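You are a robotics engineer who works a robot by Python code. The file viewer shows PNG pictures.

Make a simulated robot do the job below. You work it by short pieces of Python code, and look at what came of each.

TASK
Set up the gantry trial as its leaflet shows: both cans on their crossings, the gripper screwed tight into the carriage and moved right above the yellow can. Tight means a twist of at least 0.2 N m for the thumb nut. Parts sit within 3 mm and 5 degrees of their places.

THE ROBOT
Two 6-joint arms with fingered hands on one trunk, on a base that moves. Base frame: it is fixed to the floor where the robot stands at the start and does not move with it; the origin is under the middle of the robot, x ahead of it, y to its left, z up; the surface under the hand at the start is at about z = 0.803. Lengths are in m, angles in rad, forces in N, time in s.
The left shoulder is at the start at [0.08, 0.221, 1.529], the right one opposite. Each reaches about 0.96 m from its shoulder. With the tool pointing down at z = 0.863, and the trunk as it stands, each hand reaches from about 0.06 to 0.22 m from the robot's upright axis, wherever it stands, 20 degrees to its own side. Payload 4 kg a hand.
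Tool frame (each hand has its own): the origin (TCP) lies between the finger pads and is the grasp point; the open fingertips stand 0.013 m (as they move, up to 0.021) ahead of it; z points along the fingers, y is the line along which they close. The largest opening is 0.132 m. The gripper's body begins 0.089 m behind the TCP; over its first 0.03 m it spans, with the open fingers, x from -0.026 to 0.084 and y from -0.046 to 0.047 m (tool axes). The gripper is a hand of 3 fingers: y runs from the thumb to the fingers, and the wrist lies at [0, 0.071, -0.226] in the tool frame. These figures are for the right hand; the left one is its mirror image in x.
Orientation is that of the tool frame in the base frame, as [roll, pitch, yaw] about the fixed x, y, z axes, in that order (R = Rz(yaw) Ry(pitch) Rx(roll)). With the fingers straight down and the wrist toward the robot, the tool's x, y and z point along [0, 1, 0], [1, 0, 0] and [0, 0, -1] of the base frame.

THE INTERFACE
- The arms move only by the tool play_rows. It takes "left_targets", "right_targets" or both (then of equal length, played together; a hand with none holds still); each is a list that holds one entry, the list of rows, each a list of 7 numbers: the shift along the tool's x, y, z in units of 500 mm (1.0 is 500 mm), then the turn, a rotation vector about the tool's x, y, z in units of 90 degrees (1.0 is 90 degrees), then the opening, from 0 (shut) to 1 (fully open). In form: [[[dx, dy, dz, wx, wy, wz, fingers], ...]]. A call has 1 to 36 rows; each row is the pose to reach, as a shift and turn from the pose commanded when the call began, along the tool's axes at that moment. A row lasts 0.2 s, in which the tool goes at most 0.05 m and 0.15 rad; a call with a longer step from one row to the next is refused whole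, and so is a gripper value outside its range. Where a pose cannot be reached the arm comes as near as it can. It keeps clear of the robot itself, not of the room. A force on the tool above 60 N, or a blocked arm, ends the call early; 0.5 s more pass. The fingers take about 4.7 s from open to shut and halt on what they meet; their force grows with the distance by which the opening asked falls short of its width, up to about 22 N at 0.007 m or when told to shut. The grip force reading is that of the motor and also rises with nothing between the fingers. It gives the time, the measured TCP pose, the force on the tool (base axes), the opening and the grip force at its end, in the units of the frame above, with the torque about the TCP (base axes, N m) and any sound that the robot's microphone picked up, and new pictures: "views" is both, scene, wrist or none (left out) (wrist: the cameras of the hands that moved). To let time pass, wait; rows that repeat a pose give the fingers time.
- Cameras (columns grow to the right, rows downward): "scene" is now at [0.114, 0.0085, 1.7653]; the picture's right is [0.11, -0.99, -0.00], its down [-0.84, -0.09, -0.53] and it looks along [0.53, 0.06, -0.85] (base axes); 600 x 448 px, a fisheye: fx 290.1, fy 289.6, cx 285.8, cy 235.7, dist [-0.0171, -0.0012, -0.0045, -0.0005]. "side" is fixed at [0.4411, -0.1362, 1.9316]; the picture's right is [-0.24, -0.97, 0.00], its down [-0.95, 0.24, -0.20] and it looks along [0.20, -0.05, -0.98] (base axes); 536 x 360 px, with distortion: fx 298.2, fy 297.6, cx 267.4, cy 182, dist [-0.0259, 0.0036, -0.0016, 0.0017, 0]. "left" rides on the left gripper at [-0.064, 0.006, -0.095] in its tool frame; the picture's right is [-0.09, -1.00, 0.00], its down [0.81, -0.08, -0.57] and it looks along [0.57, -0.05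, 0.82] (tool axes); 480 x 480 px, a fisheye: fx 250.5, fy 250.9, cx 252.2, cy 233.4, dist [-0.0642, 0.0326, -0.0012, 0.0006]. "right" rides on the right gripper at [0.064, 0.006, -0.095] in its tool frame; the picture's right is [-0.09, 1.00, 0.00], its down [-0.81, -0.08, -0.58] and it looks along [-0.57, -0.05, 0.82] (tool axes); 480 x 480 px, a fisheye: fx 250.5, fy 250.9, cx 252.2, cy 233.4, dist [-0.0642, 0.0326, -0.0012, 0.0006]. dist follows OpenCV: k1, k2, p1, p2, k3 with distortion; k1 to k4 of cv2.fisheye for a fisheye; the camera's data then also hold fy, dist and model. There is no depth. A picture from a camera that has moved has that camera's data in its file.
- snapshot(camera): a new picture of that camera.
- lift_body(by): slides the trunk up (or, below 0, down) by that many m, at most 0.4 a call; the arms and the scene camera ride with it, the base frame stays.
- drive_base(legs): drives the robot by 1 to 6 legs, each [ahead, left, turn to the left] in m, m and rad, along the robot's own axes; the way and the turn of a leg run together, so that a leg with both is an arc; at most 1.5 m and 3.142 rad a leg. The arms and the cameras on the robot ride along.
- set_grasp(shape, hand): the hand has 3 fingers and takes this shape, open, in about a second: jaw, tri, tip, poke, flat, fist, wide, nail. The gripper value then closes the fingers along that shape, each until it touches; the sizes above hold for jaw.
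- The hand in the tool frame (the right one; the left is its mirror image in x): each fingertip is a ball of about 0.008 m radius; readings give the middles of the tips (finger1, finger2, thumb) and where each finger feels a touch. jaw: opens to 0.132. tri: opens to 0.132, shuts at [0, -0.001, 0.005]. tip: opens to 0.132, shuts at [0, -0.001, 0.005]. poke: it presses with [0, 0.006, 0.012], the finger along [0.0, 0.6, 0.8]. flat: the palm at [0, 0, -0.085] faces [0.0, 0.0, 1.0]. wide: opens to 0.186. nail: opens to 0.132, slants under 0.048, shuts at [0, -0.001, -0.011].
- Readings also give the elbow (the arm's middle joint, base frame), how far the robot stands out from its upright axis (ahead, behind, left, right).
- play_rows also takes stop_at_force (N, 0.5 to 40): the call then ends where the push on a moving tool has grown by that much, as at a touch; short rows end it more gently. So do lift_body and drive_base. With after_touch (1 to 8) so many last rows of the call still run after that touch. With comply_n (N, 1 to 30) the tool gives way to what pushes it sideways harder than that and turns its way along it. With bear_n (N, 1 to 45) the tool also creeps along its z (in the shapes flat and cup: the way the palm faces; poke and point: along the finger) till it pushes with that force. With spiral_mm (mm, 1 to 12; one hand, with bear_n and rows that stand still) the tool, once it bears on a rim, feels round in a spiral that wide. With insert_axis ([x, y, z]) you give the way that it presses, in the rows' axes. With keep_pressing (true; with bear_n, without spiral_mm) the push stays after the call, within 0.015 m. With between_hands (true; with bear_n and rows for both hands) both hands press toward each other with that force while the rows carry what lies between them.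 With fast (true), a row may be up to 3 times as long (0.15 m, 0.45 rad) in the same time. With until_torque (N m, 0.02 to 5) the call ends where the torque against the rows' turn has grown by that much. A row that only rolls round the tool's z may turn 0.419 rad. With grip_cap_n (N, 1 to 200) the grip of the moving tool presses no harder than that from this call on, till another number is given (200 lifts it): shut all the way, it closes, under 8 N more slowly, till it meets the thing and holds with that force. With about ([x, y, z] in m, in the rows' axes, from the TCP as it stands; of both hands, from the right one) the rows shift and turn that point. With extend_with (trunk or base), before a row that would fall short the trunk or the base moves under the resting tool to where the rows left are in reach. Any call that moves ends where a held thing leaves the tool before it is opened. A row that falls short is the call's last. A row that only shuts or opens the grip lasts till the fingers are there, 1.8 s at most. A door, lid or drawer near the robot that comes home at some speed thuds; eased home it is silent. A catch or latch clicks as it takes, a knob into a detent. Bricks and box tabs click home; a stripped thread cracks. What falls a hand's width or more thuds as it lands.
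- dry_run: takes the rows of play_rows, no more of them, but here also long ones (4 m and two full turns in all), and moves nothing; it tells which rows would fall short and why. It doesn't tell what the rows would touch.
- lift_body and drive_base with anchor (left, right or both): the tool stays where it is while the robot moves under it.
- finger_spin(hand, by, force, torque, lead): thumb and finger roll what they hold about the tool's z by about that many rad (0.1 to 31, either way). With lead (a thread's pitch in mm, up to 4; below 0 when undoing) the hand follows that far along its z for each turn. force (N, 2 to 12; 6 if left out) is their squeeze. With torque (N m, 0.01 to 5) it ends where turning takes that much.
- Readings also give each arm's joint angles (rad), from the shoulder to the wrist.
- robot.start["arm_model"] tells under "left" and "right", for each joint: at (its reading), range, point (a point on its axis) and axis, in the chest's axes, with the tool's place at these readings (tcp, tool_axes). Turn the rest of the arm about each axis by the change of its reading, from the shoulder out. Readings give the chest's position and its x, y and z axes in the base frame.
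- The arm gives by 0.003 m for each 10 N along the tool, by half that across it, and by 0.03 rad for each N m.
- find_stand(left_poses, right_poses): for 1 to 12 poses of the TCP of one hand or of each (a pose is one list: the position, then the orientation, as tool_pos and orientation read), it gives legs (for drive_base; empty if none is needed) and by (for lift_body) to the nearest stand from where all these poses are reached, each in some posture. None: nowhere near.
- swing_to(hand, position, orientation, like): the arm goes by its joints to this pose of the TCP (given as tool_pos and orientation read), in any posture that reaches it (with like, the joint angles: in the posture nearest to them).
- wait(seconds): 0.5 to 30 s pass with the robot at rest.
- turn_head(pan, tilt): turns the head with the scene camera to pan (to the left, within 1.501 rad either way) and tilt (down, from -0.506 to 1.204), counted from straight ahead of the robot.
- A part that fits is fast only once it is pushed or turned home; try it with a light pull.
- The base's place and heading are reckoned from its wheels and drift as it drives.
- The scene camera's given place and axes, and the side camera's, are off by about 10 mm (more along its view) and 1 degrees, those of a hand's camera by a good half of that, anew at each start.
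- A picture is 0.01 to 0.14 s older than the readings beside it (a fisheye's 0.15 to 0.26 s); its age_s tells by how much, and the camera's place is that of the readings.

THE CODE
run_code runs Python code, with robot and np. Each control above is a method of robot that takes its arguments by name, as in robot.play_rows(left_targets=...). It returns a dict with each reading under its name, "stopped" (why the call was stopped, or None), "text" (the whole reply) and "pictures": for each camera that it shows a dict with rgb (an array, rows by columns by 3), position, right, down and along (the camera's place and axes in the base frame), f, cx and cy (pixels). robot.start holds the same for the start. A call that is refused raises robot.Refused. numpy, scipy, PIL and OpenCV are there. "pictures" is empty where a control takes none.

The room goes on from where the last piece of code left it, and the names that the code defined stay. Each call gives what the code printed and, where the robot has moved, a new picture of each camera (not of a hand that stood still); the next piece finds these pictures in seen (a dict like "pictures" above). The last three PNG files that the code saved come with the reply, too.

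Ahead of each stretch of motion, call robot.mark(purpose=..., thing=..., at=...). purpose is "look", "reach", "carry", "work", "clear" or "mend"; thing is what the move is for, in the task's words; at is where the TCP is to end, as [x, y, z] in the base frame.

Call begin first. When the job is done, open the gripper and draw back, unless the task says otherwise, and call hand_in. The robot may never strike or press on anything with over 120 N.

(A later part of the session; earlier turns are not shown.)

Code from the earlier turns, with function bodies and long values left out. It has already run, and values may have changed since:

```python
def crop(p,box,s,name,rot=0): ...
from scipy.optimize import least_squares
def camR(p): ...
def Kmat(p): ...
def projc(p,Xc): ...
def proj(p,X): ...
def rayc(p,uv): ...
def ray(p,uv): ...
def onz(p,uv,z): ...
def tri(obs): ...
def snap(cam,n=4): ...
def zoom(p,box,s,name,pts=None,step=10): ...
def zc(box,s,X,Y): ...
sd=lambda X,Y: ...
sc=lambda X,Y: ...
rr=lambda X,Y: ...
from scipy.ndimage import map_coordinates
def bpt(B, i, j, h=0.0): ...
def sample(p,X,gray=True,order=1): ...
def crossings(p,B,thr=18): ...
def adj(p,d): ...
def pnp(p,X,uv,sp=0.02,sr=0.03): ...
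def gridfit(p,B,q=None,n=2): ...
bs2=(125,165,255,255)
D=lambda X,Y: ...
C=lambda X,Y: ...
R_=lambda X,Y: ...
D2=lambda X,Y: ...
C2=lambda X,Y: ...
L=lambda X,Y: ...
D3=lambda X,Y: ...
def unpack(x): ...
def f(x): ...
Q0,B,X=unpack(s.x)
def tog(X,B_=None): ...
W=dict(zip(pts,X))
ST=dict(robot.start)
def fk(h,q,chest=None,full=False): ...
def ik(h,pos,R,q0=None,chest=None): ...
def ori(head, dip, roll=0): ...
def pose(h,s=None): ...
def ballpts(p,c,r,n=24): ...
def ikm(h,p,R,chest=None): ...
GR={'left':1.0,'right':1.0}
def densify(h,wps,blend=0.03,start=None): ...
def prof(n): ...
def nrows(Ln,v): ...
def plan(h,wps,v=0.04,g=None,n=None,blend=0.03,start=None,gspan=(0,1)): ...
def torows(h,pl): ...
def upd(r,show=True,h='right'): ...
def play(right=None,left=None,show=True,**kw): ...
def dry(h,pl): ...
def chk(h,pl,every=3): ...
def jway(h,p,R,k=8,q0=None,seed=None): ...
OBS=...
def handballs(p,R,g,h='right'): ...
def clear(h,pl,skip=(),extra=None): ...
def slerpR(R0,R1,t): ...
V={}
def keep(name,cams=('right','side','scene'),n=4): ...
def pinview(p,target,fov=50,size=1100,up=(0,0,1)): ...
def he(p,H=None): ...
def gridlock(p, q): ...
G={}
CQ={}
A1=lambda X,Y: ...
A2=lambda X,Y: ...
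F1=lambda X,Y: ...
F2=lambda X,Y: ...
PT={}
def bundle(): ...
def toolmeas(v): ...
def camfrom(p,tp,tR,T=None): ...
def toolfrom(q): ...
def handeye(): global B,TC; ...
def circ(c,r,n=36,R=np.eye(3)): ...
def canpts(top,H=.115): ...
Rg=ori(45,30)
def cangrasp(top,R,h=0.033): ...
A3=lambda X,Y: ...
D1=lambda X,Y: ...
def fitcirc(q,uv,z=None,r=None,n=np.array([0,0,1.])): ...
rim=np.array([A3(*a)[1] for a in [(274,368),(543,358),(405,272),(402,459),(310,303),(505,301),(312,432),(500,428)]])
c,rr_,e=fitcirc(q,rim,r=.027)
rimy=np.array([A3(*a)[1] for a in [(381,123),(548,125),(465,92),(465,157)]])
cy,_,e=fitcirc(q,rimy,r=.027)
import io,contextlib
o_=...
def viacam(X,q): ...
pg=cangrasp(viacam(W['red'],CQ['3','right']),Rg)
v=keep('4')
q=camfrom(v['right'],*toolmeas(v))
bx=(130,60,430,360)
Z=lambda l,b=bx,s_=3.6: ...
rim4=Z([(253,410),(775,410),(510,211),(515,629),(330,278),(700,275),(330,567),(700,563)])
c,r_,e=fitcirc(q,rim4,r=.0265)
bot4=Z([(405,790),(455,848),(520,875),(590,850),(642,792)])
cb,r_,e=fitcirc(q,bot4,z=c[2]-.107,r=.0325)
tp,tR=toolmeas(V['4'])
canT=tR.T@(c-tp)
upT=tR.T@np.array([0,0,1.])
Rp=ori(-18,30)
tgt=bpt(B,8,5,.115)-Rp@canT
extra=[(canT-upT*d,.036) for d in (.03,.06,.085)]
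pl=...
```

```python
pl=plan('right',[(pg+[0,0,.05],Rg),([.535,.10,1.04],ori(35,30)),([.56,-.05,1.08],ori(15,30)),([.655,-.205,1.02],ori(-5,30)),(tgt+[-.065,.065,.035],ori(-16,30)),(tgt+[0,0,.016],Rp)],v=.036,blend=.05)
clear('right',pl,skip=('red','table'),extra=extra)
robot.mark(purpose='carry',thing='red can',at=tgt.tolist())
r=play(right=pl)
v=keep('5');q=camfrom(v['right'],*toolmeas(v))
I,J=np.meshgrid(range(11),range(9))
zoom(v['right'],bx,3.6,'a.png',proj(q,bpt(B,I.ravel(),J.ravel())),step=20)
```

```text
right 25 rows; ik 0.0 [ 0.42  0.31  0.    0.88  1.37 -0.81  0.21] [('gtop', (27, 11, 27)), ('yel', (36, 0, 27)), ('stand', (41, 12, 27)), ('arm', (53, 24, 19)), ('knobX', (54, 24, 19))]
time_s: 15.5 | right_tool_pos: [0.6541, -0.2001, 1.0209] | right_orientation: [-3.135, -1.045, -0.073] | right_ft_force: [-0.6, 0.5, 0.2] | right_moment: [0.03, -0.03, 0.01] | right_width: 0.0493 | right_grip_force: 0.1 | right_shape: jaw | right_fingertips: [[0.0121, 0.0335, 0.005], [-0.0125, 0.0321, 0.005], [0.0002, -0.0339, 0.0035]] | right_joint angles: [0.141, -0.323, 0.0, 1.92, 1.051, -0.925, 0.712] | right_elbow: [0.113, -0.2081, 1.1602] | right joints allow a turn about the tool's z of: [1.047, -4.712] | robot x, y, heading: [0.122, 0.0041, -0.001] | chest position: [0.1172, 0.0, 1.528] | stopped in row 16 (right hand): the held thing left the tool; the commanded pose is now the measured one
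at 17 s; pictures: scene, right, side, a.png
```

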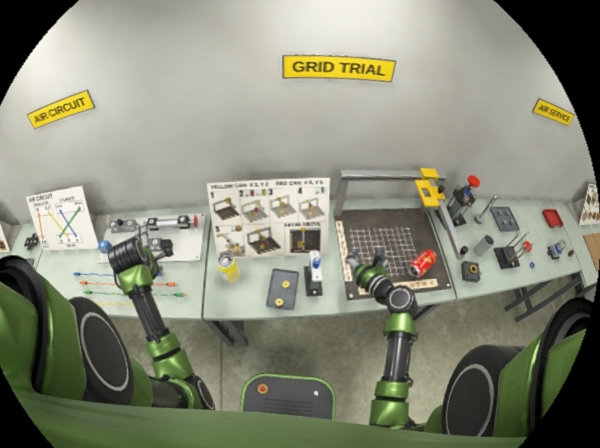

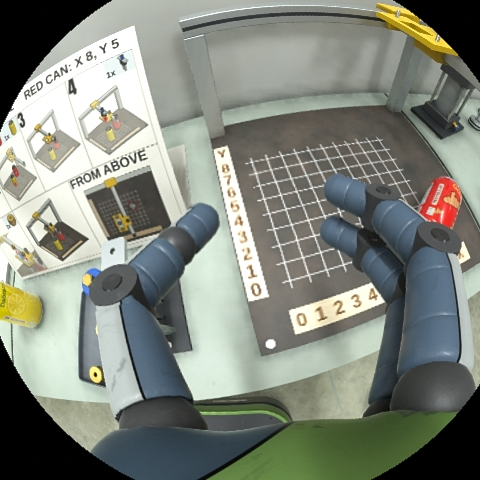

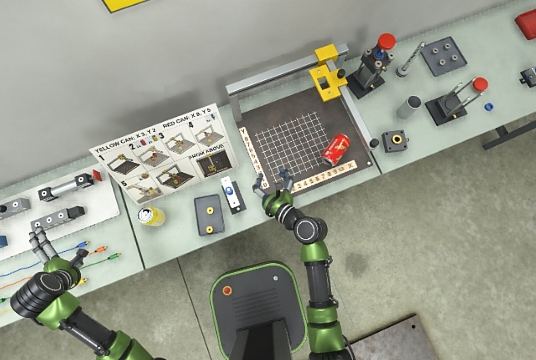

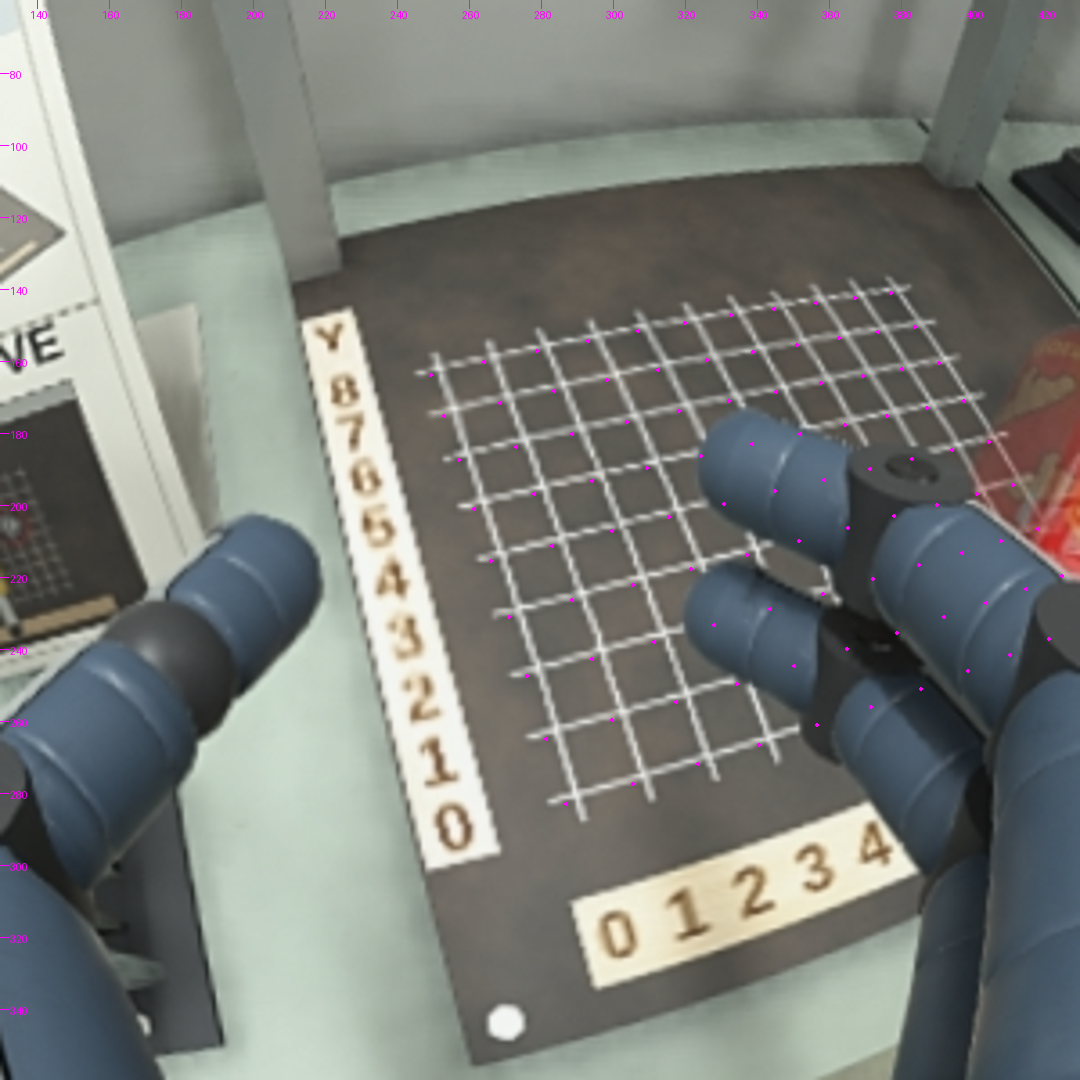

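```python
CQ['5','right'],G['5','right']=gridlock(v['right'],q)
w=keep('5b',n=6)
print(np.abs(w['side']['rgb'].astype(int)-v['side']['rgb'])[125:175,315:360].max(), np.abs(w['side']['rgb'].astype(int)-V['1']['side']['rgb'])[170:215,215:250].max())
zoom(w['side'],(295,115,385,190),12,'a.png');zoom(w['scene'],(390,230,460,300),14,'b.png');zoom(w['right'],(390,150,480,250),10,'c.png')
```

```text
60 [-0.0053  0.0145 -0.0021 -0.0114  0.0001  0.0102] 0.10297495360474937
12 32
at 17 s; pictures: a.png, b.png, c.png
```

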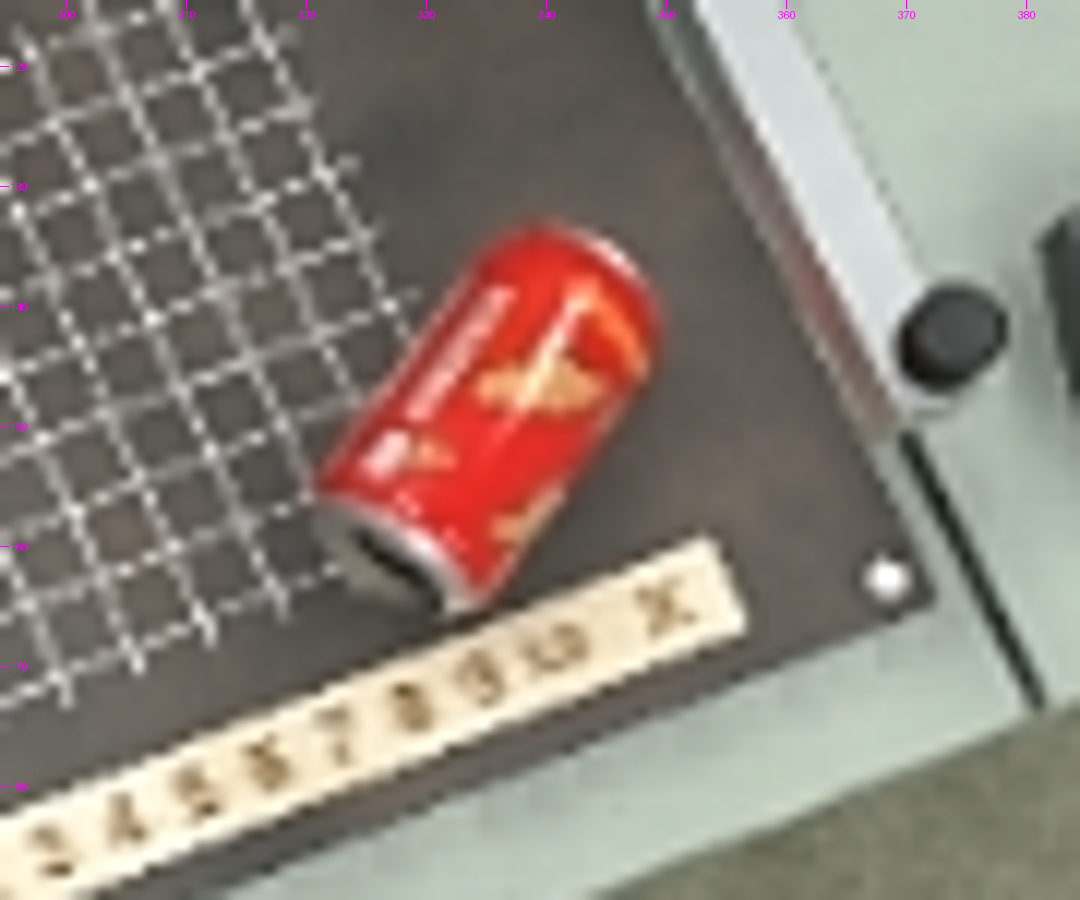

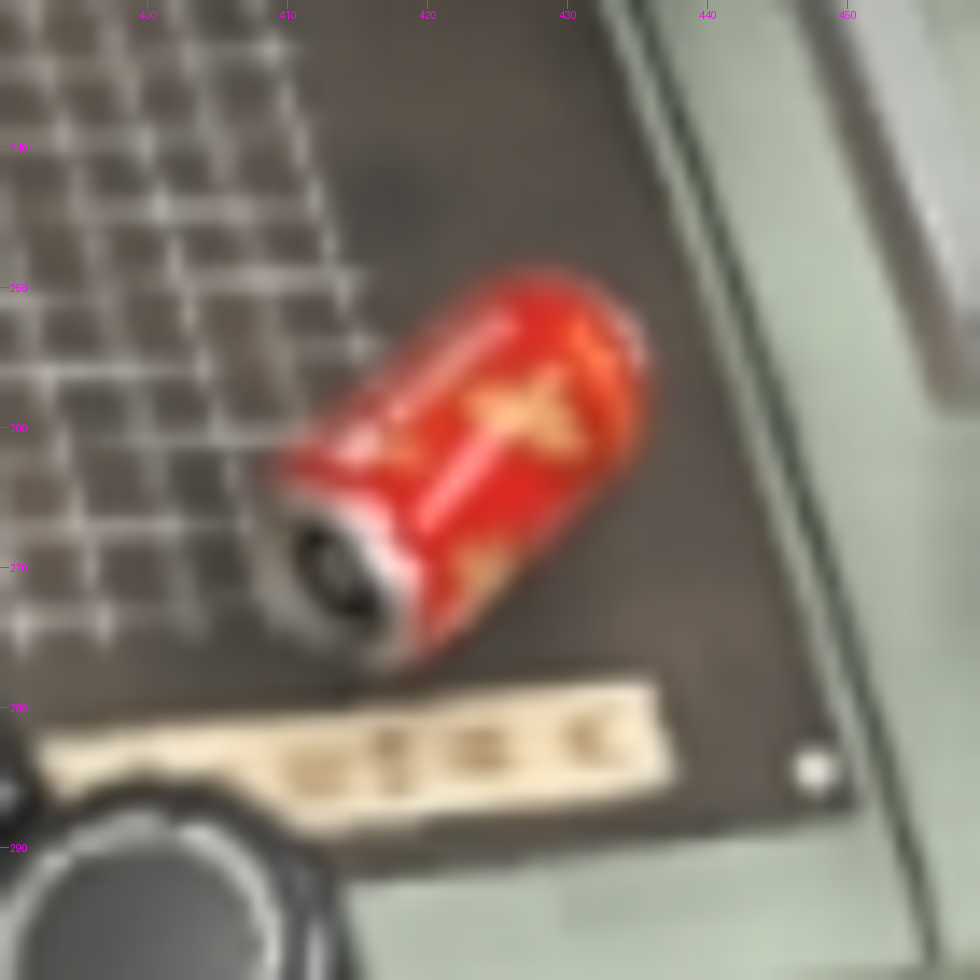

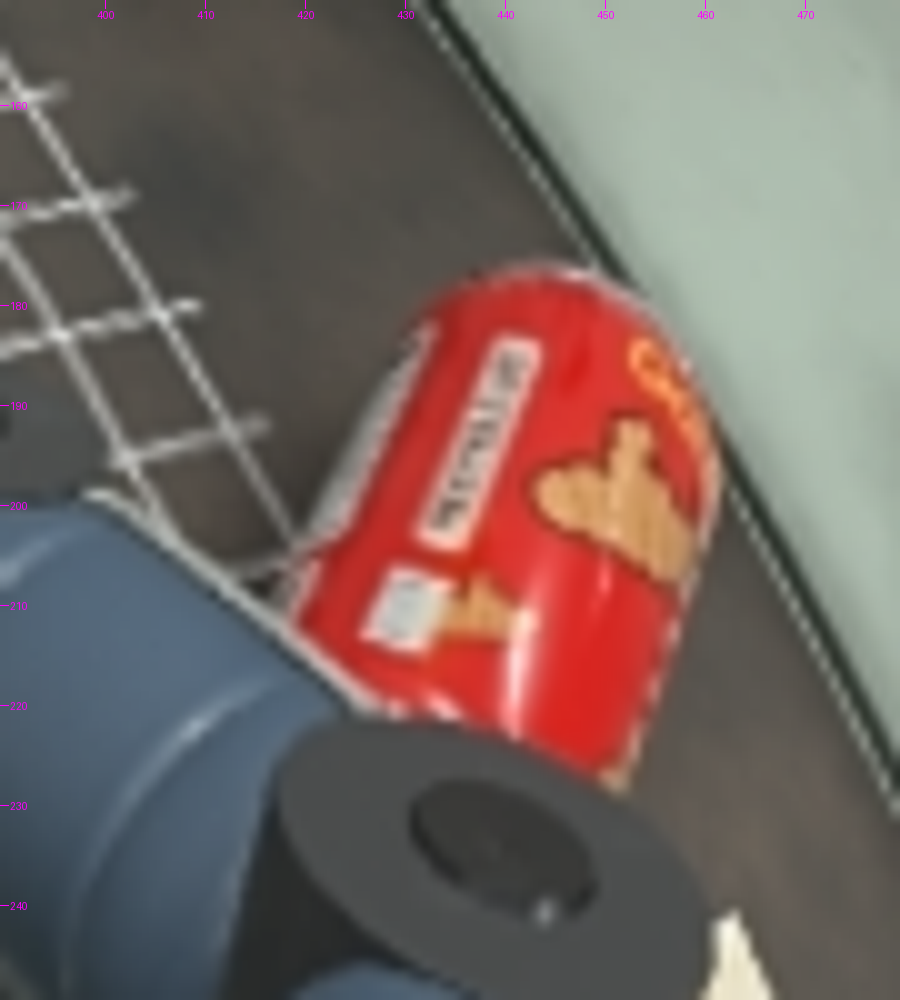

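```python
from scipy.spatial import ConvexHull
from scipy.ndimage import gaussian_filter
PROF=np.array([(0,.024),(.004,.029),(.010,.033),(.097,.033),(.103,.0318),(.1125,.0268),(.1145,.0268)])
def canmodel(base,ax,prof=None,n=48):
    prof=PROF if prof is None else prof;ax=ax/np.linalg.norm(ax);a=np.cross(ax,[.3,.5,.1]);a/=np.linalg.norm(a);b=np.cross(ax,a);t=np.linspace(0,2*np.pi,n,endpoint=False)
    ring=np.cos(t)[:,None]*a+np.sin(t)[:,None]*b
    return np.vstack([base+h*ax+r*ring for h,r in prof])
def vframe(q,c):
    z=c-q['position'];z=z/np.linalg.norm(z);x=np.cross(z,[.2,.9,.1]);x/=np.linalg.norm(x);return np.c_[x,np.cross(z,x),z]
def hull2(q,X,F):
    Y=(X-q['position'])@F;return ConvexHull(Y[:,:2]/Y[:,2:])
def outline(q,X,n=90):
    F=vframe(q,X.mean(0));h=hull2(q,X,F);P_=h.points[np.r_[h.vertices,h.vertices[0]]];s_=np.r_[0,np.cumsum(np.linalg.norm(np.diff(P_,axis=0),axis=1))]
    t=np.linspace(0,s_[-1],n,endpoint=False);Y=np.c_[np.interp(t,s_,P_[:,0]),np.interp(t,s_,P_[:,1]),np.ones(n)]
    return proj(q,q['position']+Y@F.T)
def hulldist(q,X,uv,F):
    h=hull2(q,X,F);Y=ray(q,uv)@F;Y=Y[:,:2]/Y[:,2:];return (Y@h.equations[:,:2].T+h.equations[:,2]).max(1)*q['f']
def edges(q,uv,k=4,thr=8):
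    a=gaussian_filter(q['rgb'].astype(float),(.5,.5,0));tn=np.roll(uv,-1,0)-np.roll(uv,1,0);tn/=np.linalg.norm(tn,axis=1)[:,None];nn=np.c_[tn[:,1],-tn[:,0]]
    t=np.arange(-k-1,k+1.01,.25);out=[]
    for p_,n_,t_ in zip(uv,nn,tn):
        Pq=p_+t[:,None,None]*n_+np.array([-1.5,-.5,.5,1.5])[None,:,None]*t_
        pr=np.stack([map_coordinates(a[...,c],[Pq[...,1],Pq[...,0]],order=1).mean(1) for c in range(3)],1)
        g_=np.linalg.norm(pr[4:]-pr[:-4],axis=1);tt=t[2:-2];i=(g_*np.exp(-(tt/k)**2/2)).argmax()
        if g_[i]>thr and 1<i<len(g_)-2:
            w_=np.clip(g_[i-2:i+3]-g_[i-2:i+3].min(),1e-6,None);out.append(p_+n_*(w_*tt[i-2:i+3]).sum()/w_.sum())
    return np.array(out)
def fitsil(qs,model,x0,ks=(5,3,2,1.5),prior=None,mask=None):
    x=np.array(x0,float)
    for k in ks:
        E=[edges(q,outline(q,model(x)),k) for q in qs];Fs=[vframe(q,model(x).mean(0)) for q in qs]
        if mask: E=[e[mask(i,e)] for i,e in enumerate(E)]
        f=lambda x:np.concatenate([hulldist(q,model(x),e,F) for q,e,F in zip(qs,E,Fs)]+([] if prior is None else [(x-x0)/prior]))
        s_=least_squares(f,x,loss='cauchy',f_scale=.6,x_scale=.01,diff_step=None);x=s_.x
    print('n',[len(e) for e in E],'median px',np.median(np.abs(s_.fun)).round(2));return x,E
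def withimg(q,p): q=dict(q);q['rgb']=p['rgb'];return q
qside=withimg(CQ['1','side'],w['side']);qsc,_=gridlock(w['scene'],adj(w['scene'],np.array([0.0,-0.008,-0.006,0.0119,-0.0036,-0.016])))
e1=onz(qside,zc((295,115,385,190),12,385,565),B[2]+.033)[0];e2=onz(qside,zc((295,115,385,190),12,590,275),B[2]+.033)[0];print(tog(e1),tog(e2))
lying=lambda x:canmodel(np.r_[x[:2],B[2]+.033]-.0575*np.array([np.cos(x[2]),np.sin(x[2]),0]),np.array([np.cos(x[2]),np.sin(x[2]),0]))
x0=np.r_[(e1+e2)[:2]/2,np.arctan2(*(e2-e1)[[1,0]])]
xl,E=fitsil([qside,qsc,CQ['5','right']],lying,x0,ks=(2,2,1.5));print(x0,xl,np.degrees(xl[2]),tog(np.r_[xl[:2],B[2]]))
zoom(qside,(295,115,385,190),10,'a.png',outline(qside,lying(xl)));zoom(qsc,(390,230,460,300),10,'b.png',outline(qsc,lying(xl)));zoom(w['right'],(390,150,480,250),8,'c.png',outline(CQ['5','right'],lying(xl)))
```

```text
31 [-0.0032 -0.0087 -0.0057  0.0084 -0.0024 -0.0161] 0.21577601012554548
[201.9148 -11.2825  33.    ] [302.5808  51.9442  33.    ]
n [86, 90, 73] median px 0.33
[ 0.726  -0.4681 -0.8714] [ 0.7253 -0.4668 -0.8627] -49.42677751829437 [250.9099  19.8277   0.    ]
at 17 s; pictures: a.png, b.png, c.png
```

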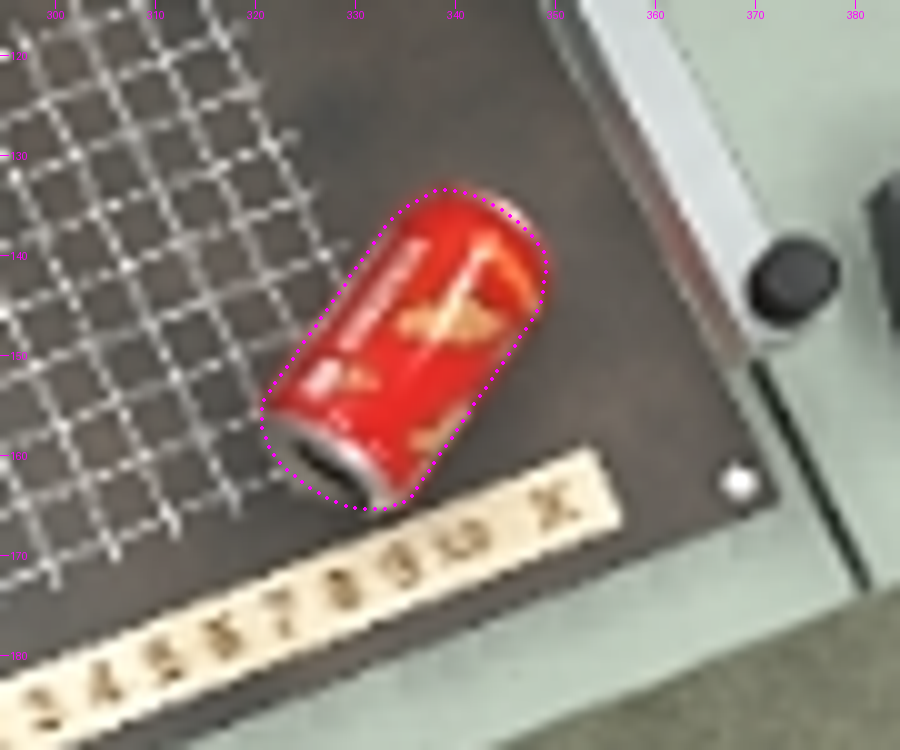

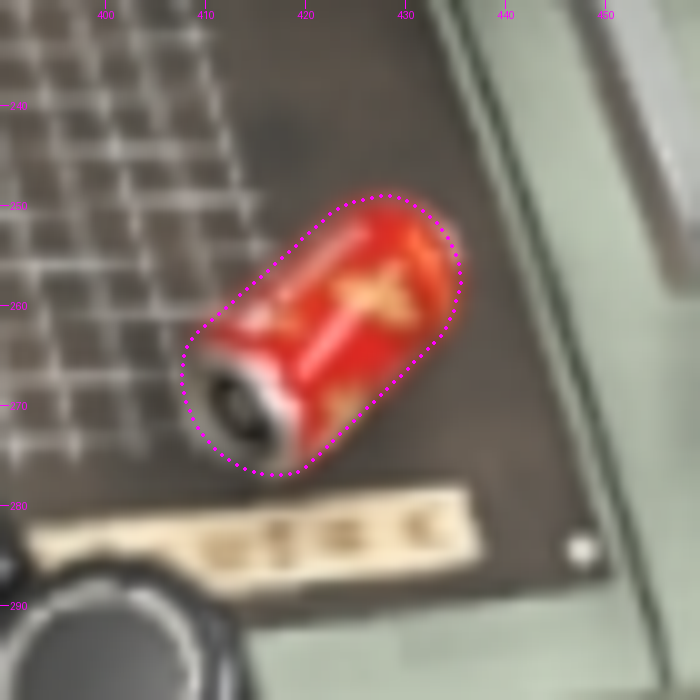

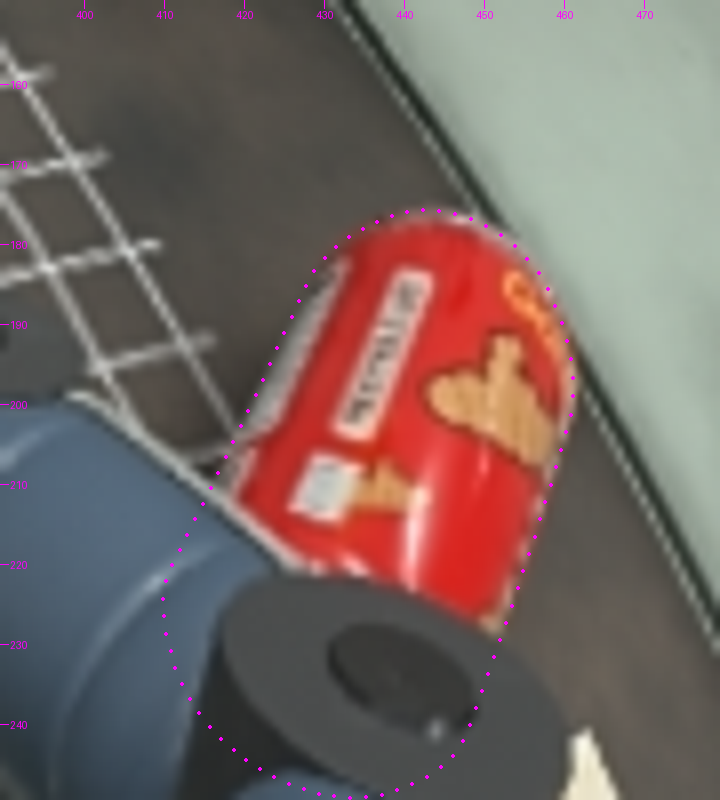

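```python
handeye()
qside=withimg(CQ['1','side'],w['side']);qsc,_=gridlock(w['scene'],qsc)
xl,E=fitsil([qside,qsc,CQ['5','right']],lying,xl,ks=(2,1.5));cl=np.r_[xl[:2],B[2]+.033];hd=np.degrees(xl[2]);print(cl,hd)
del OBS['red']
GR['right']=0.0493/.132
for dip in (50,60,70,80,90):
    R=ori(hd,dip);print(dip,end=' ');clear('right',[(cl-R[:,2]*.005,R,.75)])
for X,Y,h_ in ((80,40,-50),(100,40,-50),(100,50,-65),(110,60,-80)):
  for dip in (100,108):
    R=ori(h_,dip);print(X,Y,h_,dip,end=' ');clear('right',[(bpt(B,X/25,Y/25,.033)-R[:,2]*.005,R,.75)])
for h_ in (-20,-35):
  for dip in (10,18):
    R=ori(h_,dip);print(h_,dip,end=' ');clear('right',[(bpt(B,8,5,.065)-R[:,2]*.005,R,.75)])
```

```text
0 [-5.2593  1.3262  0.7477] [0.0003 0.0012 0.0015]
1 [ 0.265  -0.4437 -1.9836] [-0.0001 -0.0021 -0.0002]
2 [ 1.5272  0.6372 -1.4676] [0.0016 0.0014 0.0016]
3 [ 1.5397 -3.9932  2.7631] [-0.0024  0.0031 -0.0039]
5 [-1.8183  3.1353 -0.9865] [-0.0012 -0.0008  0.0012]
[ 0.1693 -1.3645 -1.4021 -0.424   1.944  -0.3708]
TC [ 0.0612 -0.0041 -0.0978 -0.463  -0.5061  1.5926] B [ 0.6714 -0.2224  0.8148  0.1395  0.025 ]
31 [-0.0029 -0.01   -0.0053  0.008  -0.0025 -0.0154] 0.21590862032505262
n [86, 90, 70] median px 0.26
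[ 0.725  -0.4668  0.8478] -49.51091781654322
50 right 1 rows; ik 0.0 [ 0.44  0.2   0.    1.05  0.85 -0.53  1.14] [('table', (16, 0, 4)), ('arm', (40, 0, 16)), ('knobX', (69, 0, 16)), ('carr', (119, 0, 16)), ('knobY', (182, 0, 16))]
60 right 1 rows; ik 0.0 [ 0.47  0.26  0.    1.03  0.75 -0.71  1.34] [('table', (18, 0, 4)), ('arm', (26, 0, 16)), ('knobX', (45, 0, 19)), ('carr', (107, 0, 16)), ('knobY', (167, 0, 16))]
70 right 1 rows; ik 0.0 [ 0.5   0.36  0.    0.95  0.72 -0.87  1.45] [('knobX', (9, 0, 19)), ('arm', (12, 0, 19)), ('table', (20, 0, 4)), ('carr', (98, 0, 16)), ('knobY', (156, 0, 16))]
80 right 1 rows; ik 0.0 [ 0.52  0.49  0.    0.77  0.74 -0.98  1.51] [('knobX', (-26, 0, 19)), ('arm', (-14, 0, 19)), ('table', (22, 0, 4)), ('carr', (88, 0, 13)), ('knobY', (149, 0, 16))]
90 right 1 rows; ik 0.0 [ 0.55  0.74  0.    0.33  0.81 -0.99  1.45] [('knobX', (-51, 0, 19)), ('arm', (-24, 0, 19)), ('table', (24, 0, 0)), ('carr', (75, 0, 13)), ('knobY', (139, 0, 13))]
80 40 -50 100 right 1 rows; ik 0.0 [ 0.29  0.49  0.    0.77  0.76 -1.09  1.91] [('table', (22, 0, 0)), ('arm', (79, 0, 19)), ('knobX', (81, 0, 19)), ('carr', (90, 0, 19)), ('leaf0', (148, 0, 8))]
80 40 -50 108 right 1 rows; ik 0.0 [ 0.32  0.69  0.    0.37  0.86 -1.08  1.8 ] [('table', (20, 0, 0)), ('arm', (52, 0, 19)), ('knobX', (62, 0, 19)), ('carr', (64, 0, 19)), ('knobY', (140, 0, 19))]
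100 40 -50 100 right 1 rows; ik 0.0 [ 0.33  0.53  0.    0.69  0.77 -1.09  1.86] [('table', (22, 0, 0)), ('arm', (60, 0, 19)), ('knobX', (62, 0, 19)), ('carr', (83, 0, 19)), ('knobY', (158, 0, 19))]
100 40 -50 108 right 1 rows; ik 0.0033 [ 0.35  0.78  0.    0.21  0.89 -1.04  1.71] [('table', (20, 0, 0)), ('arm', (32, 0, 19)), ('knobX', (44, 0, 19)), ('carr', (60, 0, 19)), ('knobY', (130, 0, 19))]
100 50 -65 100 right 1 rows; ik 0.0 [ 0.31  0.48  0.    0.79  0.72 -0.94  2.12] [('table', (22, 0, 0)), ('arm', (72, 0, 19)), ('knobX', (72, 0, 19)), ('carr', (84, 0, 17)), ('beam', (170, 0, 13))]
100 50 -65 108 right 1 rows; ik 0.0 [ 0.35  0.62  0.    0.52  0.85 -0.97  2.02] [('table', (20, 0, 0)), ('arm', (41, 0, 19)), ('knobX', (46, 0, 19)), ('carr', (69, 0, 18)), ('knobY', (148, 0, 19))]
110 60 -80 100 right 1 rows; ik 0.0 [ 0.3   0.45  0.    0.83  0.62 -0.79  2.4 ] [('table', (22, 0, 0)), ('carr', (73, 0, 13)), ('knobX', (77, 0, 19)), ('arm', (78, 0, 19)), ('beam', (166, 0, 13))]
110 60 -80 108 right 1 rows; ik 0.0 [ 0.35  0.54  0.    0.66  0.79 -0.84  2.29] [('table', (20, 0, 0)), ('arm', (46, 0, 19)), ('knobX', (47, 0, 19)), ('carr', (61, 0, 13)), ('knobY', (154, 0, 13))]
-20 10 right 1 rows; ik 0.0182 [ 0.4   0.52  0.    0.21  2.13 -0.9  -0.82] [('table', (44, 0, 4)), ('carr', (103, 0, 16)), ('arm', (105, 0, 19)), ('knobX', (120, 0, 19)), ('beam', (170, 0, 8))]
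-20 18 right 1 rows; ik 0.0026 [ 0.41  0.55  0.    0.21  2.02 -0.86 -0.67] [('table', (45, 0, 4)), ('arm', (85, 0, 19)), ('carr', (86, 0, 16)), ('knobX', (97, 0, 19)), ('beam', (170, 0, 8))]
-35 10 right 1 rows; ik 0.0141 [ 0.26  0.51  0.    0.21  2.59 -0.74 -1.08] [('table', (44, 0, 4)), ('carr', (104, 0, 16)), ('arm', (116, 0, 1)), ('beam', (162, 0, 8)), ('knobX', (164, 0, 19))]
-35 18 right 1 rows; ik 0.0 [ 0.27  0.45  0.    0.39  2.43 -0.59 -0.84] [('table', (45, 0, 4)), ('carr', (87, 0, 16)), ('arm', (113, 0, 1)), ('knobX', (144, 0, 19)), ('beam', (162, 0, 8))]
at 17 s; pictures: none, as the robot has not moved
```

```python
ch0=list(ST['chest position'])
for dz in (-.08,):
  ST['chest position']=(np.array(ch0)+[0,0,dz]).tolist()
  for dip in (50,58):
    R=ori(hd,dip);print(dip,end=' ');clear('right',[(cl-R[:,2]*.005,R,.75)])
  for X,Y,h_ in ((80,45,-50),(70,45,-50)):
    for dip in (108,112):
      R=ori(h_,dip);print(X,Y,h_,dip,end=' ');clear('right',[(bpt(B,X/25,Y/25,.033)-R[:,2]*.005,R,.75)])
  for h_ in (-15,-25,-35):
    for dip in (18,22):
      R=ori(h_,dip);print(h_,dip,end=' ');clear('right',[(bpt(B,8,5,.065)-R[:,2]*.005,R,.75)])
  p_,R_l=pose('left');clear('left',[(p_+[0,0,dz],R_l,1)]);p_,R_l=pose('right');clear('right',[(p_+[0,0,dz],R_l,.75)])
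ST['chest position']=ch0
```

```text
50 right 1 rows; ik 0.0 [ 0.44  0.12  0.    1.39  0.61 -0.73  1.44] [('table', (16, 0, 4)), ('arm', (40, 0, 16)), ('knobX', (69, 0, 16)), ('carr', (119, 0, 16)), ('knobY', (182, 0, 16))]
58 right 1 rows; ik 0.0 [ 0.46  0.18  0.    1.37  0.59 -0.88  1.54] [('table', (18, 0, 4)), ('arm', (29, 0, 16)), ('knobX', (51, 0, 19)), ('carr', (110, 0, 16)), ('knobY', (170, 0, 16))]
80 45 -50 108 right 1 rows; ik 0.0 [ 0.32  0.52  0.    0.94  0.76 -1.35  2.11] [('table', (20, 0, 0)), ('arm', (52, 0, 19)), ('carr', (60, 0, 19)), ('knobX', (64, 0, 19)), ('knobY', (136, 0, 19))]
80 45 -50 112 right 1 rows; ik 0.0 [ 0.33  0.58  0.    0.82  0.79 -1.37  2.1 ] [('table', (20, 0, 0)), ('arm', (38, 0, 19)), ('carr', (48, 0, 19)), ('knobX', (57, 0, 19)), ('knobY', (123, 0, 19))]
70 45 -50 108 right 1 rows; ik 0.0 [ 0.3   0.5   0.    0.97  0.75 -1.35  2.13] [('table', (20, 0, 0)), ('arm', (61, 0, 19)), ('carr', (63, 0, 19)), ('knobX', (73, 0, 19)), ('leaf0', (138, 0, 8))]
70 45 -50 112 right 1 rows; ik 0.0 [ 0.32  0.56  0.    0.86  0.79 -1.37  2.12] [('table', (20, 0, 0)), ('arm', (48, 0, 19)), ('carr', (51, 0, 19)), ('knobX', (66, 0, 19)), ('knobY', (128, 0, 19))]
-15 18 right 1 rows; ik 0.0 [ 0.45  0.26  0.    0.98  1.52 -0.88 -0.02] [('table', (45, 0, 4)), ('arm', (69, 0, 19)), ('knobX', (82, 0, 19)), ('carr', (85, 0, 16)), ('knobY', (172, 0, 0))]
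-15 22 right 1 rows; ik 0.0 [ 0.45  0.26  0.    1.04  1.41 -0.88  0.13] [('table', (45, 0, 4)), ('arm', (59, 0, 19)), ('knobX', (71, 0, 19)), ('carr', (77, 0, 16)), ('knobY', (164, 0, 16))]
-25 18 right 1 rows; ik 0.0 [ 0.36  0.21  0.    1.05  1.58 -0.63  0.01] [('table', (45, 0, 4)), ('carr', (86, 0, 16)), ('arm', (102, 0, 19)), ('knobX', (113, 0, 19)), ('beam', (167, 0, 8))]
-25 22 right 1 rows; ik 0.0 [ 0.36  0.21  0.    1.1   1.42 -0.64  0.21] [('table', (45, 0, 4)), ('carr', (78, 0, 16)), ('arm', (93, 0, 19)), ('knobX', (102, 0, 19)), ('beam', (167, 0, 8))]
-35 18 right 1 rows; ik 0.0 [ 0.27  0.2   0.    1.07  1.68 -0.37 -0.01] [('table', (45, 0, 4)), ('carr', (87, 0, 16)), ('arm', (113, 0, 1)), ('knobX', (144, 0, 19)), ('beam', (162, 0, 8))]
-35 22 right 1 rows; ik 0.0 [ 0.27  0.19  0.    1.12  1.41 -0.39  0.3 ] [('table', (45, 0, 4)), ('carr', (79, 0, 16)), ('arm', (111, 0, 2)), ('knobX', (134, 0, 19)), ('beam', (162, 0, 9))]
left 1 rows; ik 0.0 [ 0.55 -0.14  0.    2.14  0.02 -1.74 -0.06] [('table', (105, 0, 8)), ('yel', (135, 0, 16)), ('leaf4', (158, 0, 0)), ('leaf5', (160, 0, 0)), ('leaf0', (161, 0, 8))]
right 1 rows; ik 0.0 [ 0.14 -0.31  0.    1.91  1.04 -0.93  0.73] [('stand', (44, 0, 9)), ('gtop', (56, 0, 9)), ('table', (104, 0, 4)), ('leaf1', (131, 0, 8)), ('leaf0', (135, 0, 8))]
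at 17 s; pictures: none, as the robot has not moved
```

```python
Rm=ori(hd,52);pm=cl-Rm[:,2]*.005
robot.mark(purpose='mend',thing='red can',at=pm.tolist())
r=upd(robot.lift_body(by=-0.08))
pl=plan('right',[([.68,-.33,.935],ori(-35,42)),(pm-Rm[:,2]*.055,Rm)],v=.04,g=.8,blend=.06)
clear('right',pl)
r=play(right=pl)
def view(name,grid=True,n=4):
    v=keep(name,n=n);q=camfrom(v['right'],*toolmeas(v))
    if grid:
        q,c=gridlock(q,q);CQ[name,'right']=q;G[name,'right']=c
    return v,q
v,q=view('6')
xl2,E=fitsil([q],lying,xl);print(xl,xl2)
zoom(q,(130,40,430,340),3.6,'a.png',outline(q,lying(xl2)),step=20)
```

```text
time_s: 18.6 | right_tool_pos: [0.6557, -0.2004, 0.9385] | right_orientation: [-3.14, -1.045, -0.07] | right_ft_force: [0.3, 0.1, -0.1] | right_moment: [0.0, 0.0, 0.0] | right_width: 0.0491 | right_grip_force: 0.1 | right_shape: jaw | right_fingertips: [[0.0121, 0.0335, 0.005], [-0.0125, 0.0321, 0.005], [0.0002, -0.0339, 0.0035]] | right_joint angles: [0.14, -0.321, 0.0, 1.92, 1.047, -0.922, 0.716] | right_elbow: [0.1117, -0.2092, 1.0813] | robot x, y, heading: [0.122, 0.0041, -0.001] | chest position: [0.1186, 0.0, 1.4485]
right 11 rows; ik 0.0 [ 0.41  0.04  0.    1.63  0.5  -0.88  1.61] [('arm', (53, 10, 16)), ('table', (60, 10, 4)), ('knobX', (60, 10, 16)), ('stand', (65, 0, 10)), ('gtop', (77, 0, 10))]
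time_s: 21.4 | right_tool_pos: [0.6993, -0.4384, 0.8935] | right_orientation: [-3.141, -0.658, -0.864] | right_ft_force: [-0.2, -0.2, -0.4] | right_moment: [0.0, 0.02, -0.02] | right_width: 0.1057 | right_grip_force: 0.1 | right_shape: jaw | right_fingertips: [[0.0114, 0.0597, 0.0061], [-0.0119, 0.0593, 0.0061], [0.0009, -0.0605, 0.0035]] | right_joint angles: [0.415, 0.024, 0.0, 1.651, 0.513, -0.881, 1.606] | right_elbow: [0.2393, -0.2411, 1.0736] | right joints allow a turn about the tool's z of: [0.698, -5.061] | robot x, y, heading: [0.122, 0.0041, -0.001] | chest position: [0.1191, -0.0005, 1.4487]
61 [-0.0044  0.007   0.0021 -0.0025 -0.0058  0.0073] 0.1719795003649541
n [88] median px 0.51
[ 0.725  -0.4668 -0.8641] [ 0.7248 -0.4669 -0.8808]
at 21 s; pictures: scene, right, left, side, a.png
```

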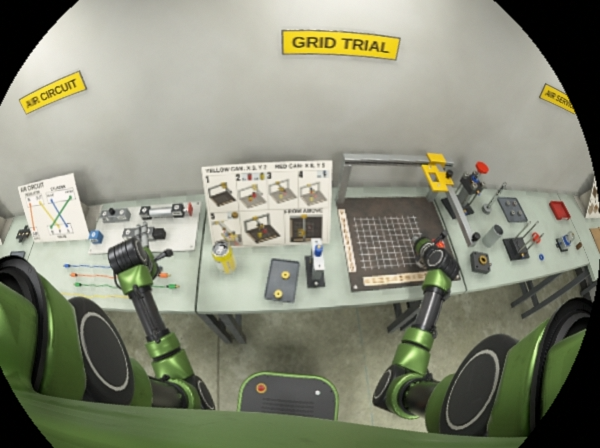

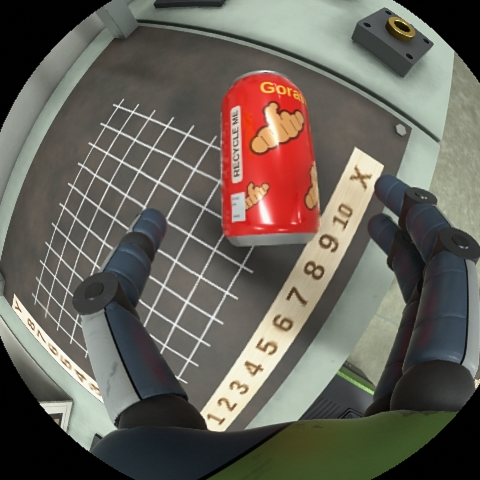

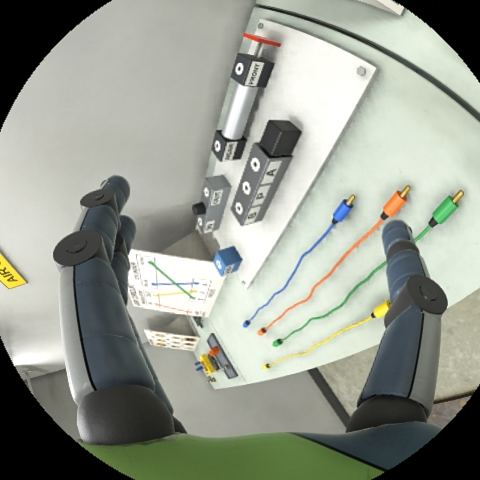

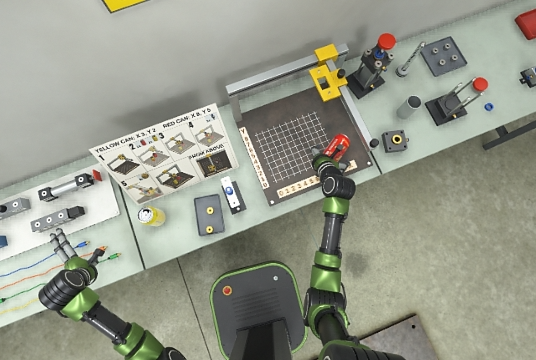

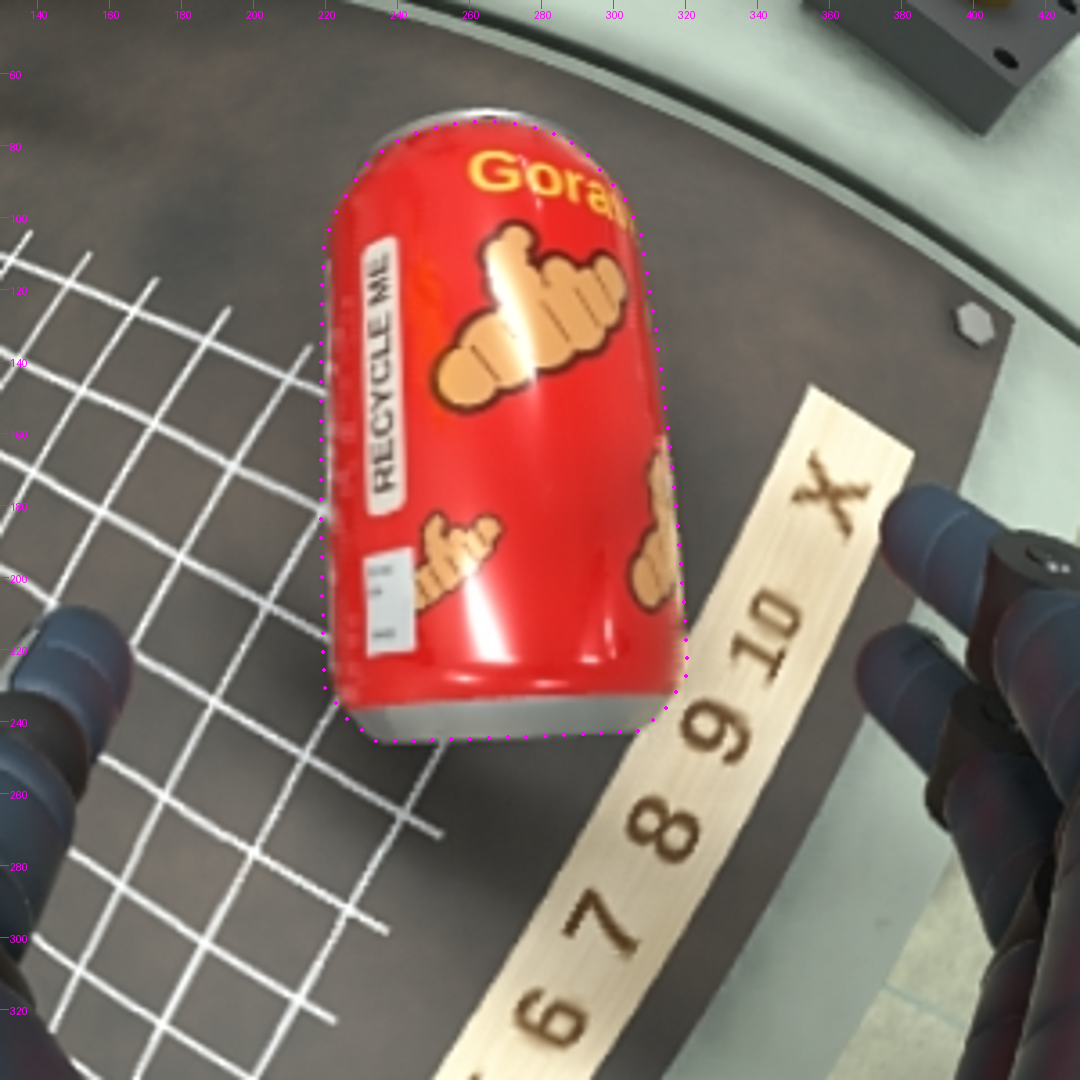

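```python
def mkprof(R=.033,H=.1165,rr=.0268,rb=.025,hs=.018): return np.array([(0,rb),(.005,R-.0025),(.008,R-.0006),(.012,R),(H-hs,R),(H-hs+.004,R-.0008),(H-.0025,rr),(H-.0005,rr),(H,rr-.0005)])
def lying2(x):
    a=np.array([np.cos(x[2]),np.sin(x[2]),0]);return canmodel(np.r_[x[:2],B[2]+x[3]]-x[4]/2*a,a,mkprof(x[3],x[4],.0268,x[5],x[6]))
x0=np.r_[xl2+[.001,-.001,0],.033,.1175,.025,.018]
x2,E=fitsil([q],lying2,x0,ks=(1.5,1.5,1.2),prior=np.array([1,1,1,1,1,.002,.003]));print(x2)
zoom(q,(190,50,350,260),5,'a.png',outline(q,lying2(x2)),step=20)
cl=np.r_[x2[:2],B[2]+x2[3]];c_r=viacam(cl,q);a_r=viacam(cl+[np.cos(x2[2]),np.sin(x2[2]),0],q)-c_r;hd=np.degrees(np.arctan2(a_r[1],a_r[0]));print(cl,c_r,hd,a_r)
Rm=ori(hd,52);pm=c_r-Rm[:,2]*.005-[0,0,.0015]
pl=plan('right',[(pm,Rm)],v=.02,g=.58);pl+=[(pm,Rm,0.40)]
r=play(right=pl,grip_cap_n=4)
v,q=view('7')
```

```text
n [89] median px 0.27
[ 0.7258 -0.4685 -0.8713  0.0323  0.1191  0.0238  0.0191]
[ 0.7258 -0.4685  0.8471] [ 0.7294 -0.4758  0.8437] -50.36768429441871 [ 0.6378 -0.7701 -0.0063]
time_s: 24.1 | right_tool_pos: [0.7282, -0.472, 0.8481] | right_orientation: [3.14, -0.669, -0.872] | right_ft_force: [0.9, 1.3, -0.2] | right_moment: [-0.05, -0.01, -0.01] | right_width: 0.0602 | right_grip_force: 4.2 | right_shape: jaw | right_fingertips: [[0.0117, 0.0384, 0.0054], [-0.0118, 0.0387, 0.0048], [0.0003, -0.0388, 0.0042]] | right_touch: [[0.0107, 0.0334, 0.0071], [-0.0111, 0.0332, 0.0051], [0.0002, -0.0309, 0.0036]] | right_joint angles: [0.456, 0.145, 0.0, 1.367, 0.614, -0.754, 1.45] | right_elbow: [0.2786, -0.2628, 1.0809] | right joints allow a turn about the tool's z of: [0.524, -5.061] | robot x, y, heading: [0.122, 0.0041, -0.001] | chest position: [0.1188, -0.0008, 1.4491]
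60 [-0.0048  0.0052  0.0022 -0.001  -0.0036 -0.    ] 0.175778988340561
at 24 s; pictures: scene, right, side, a.png
```

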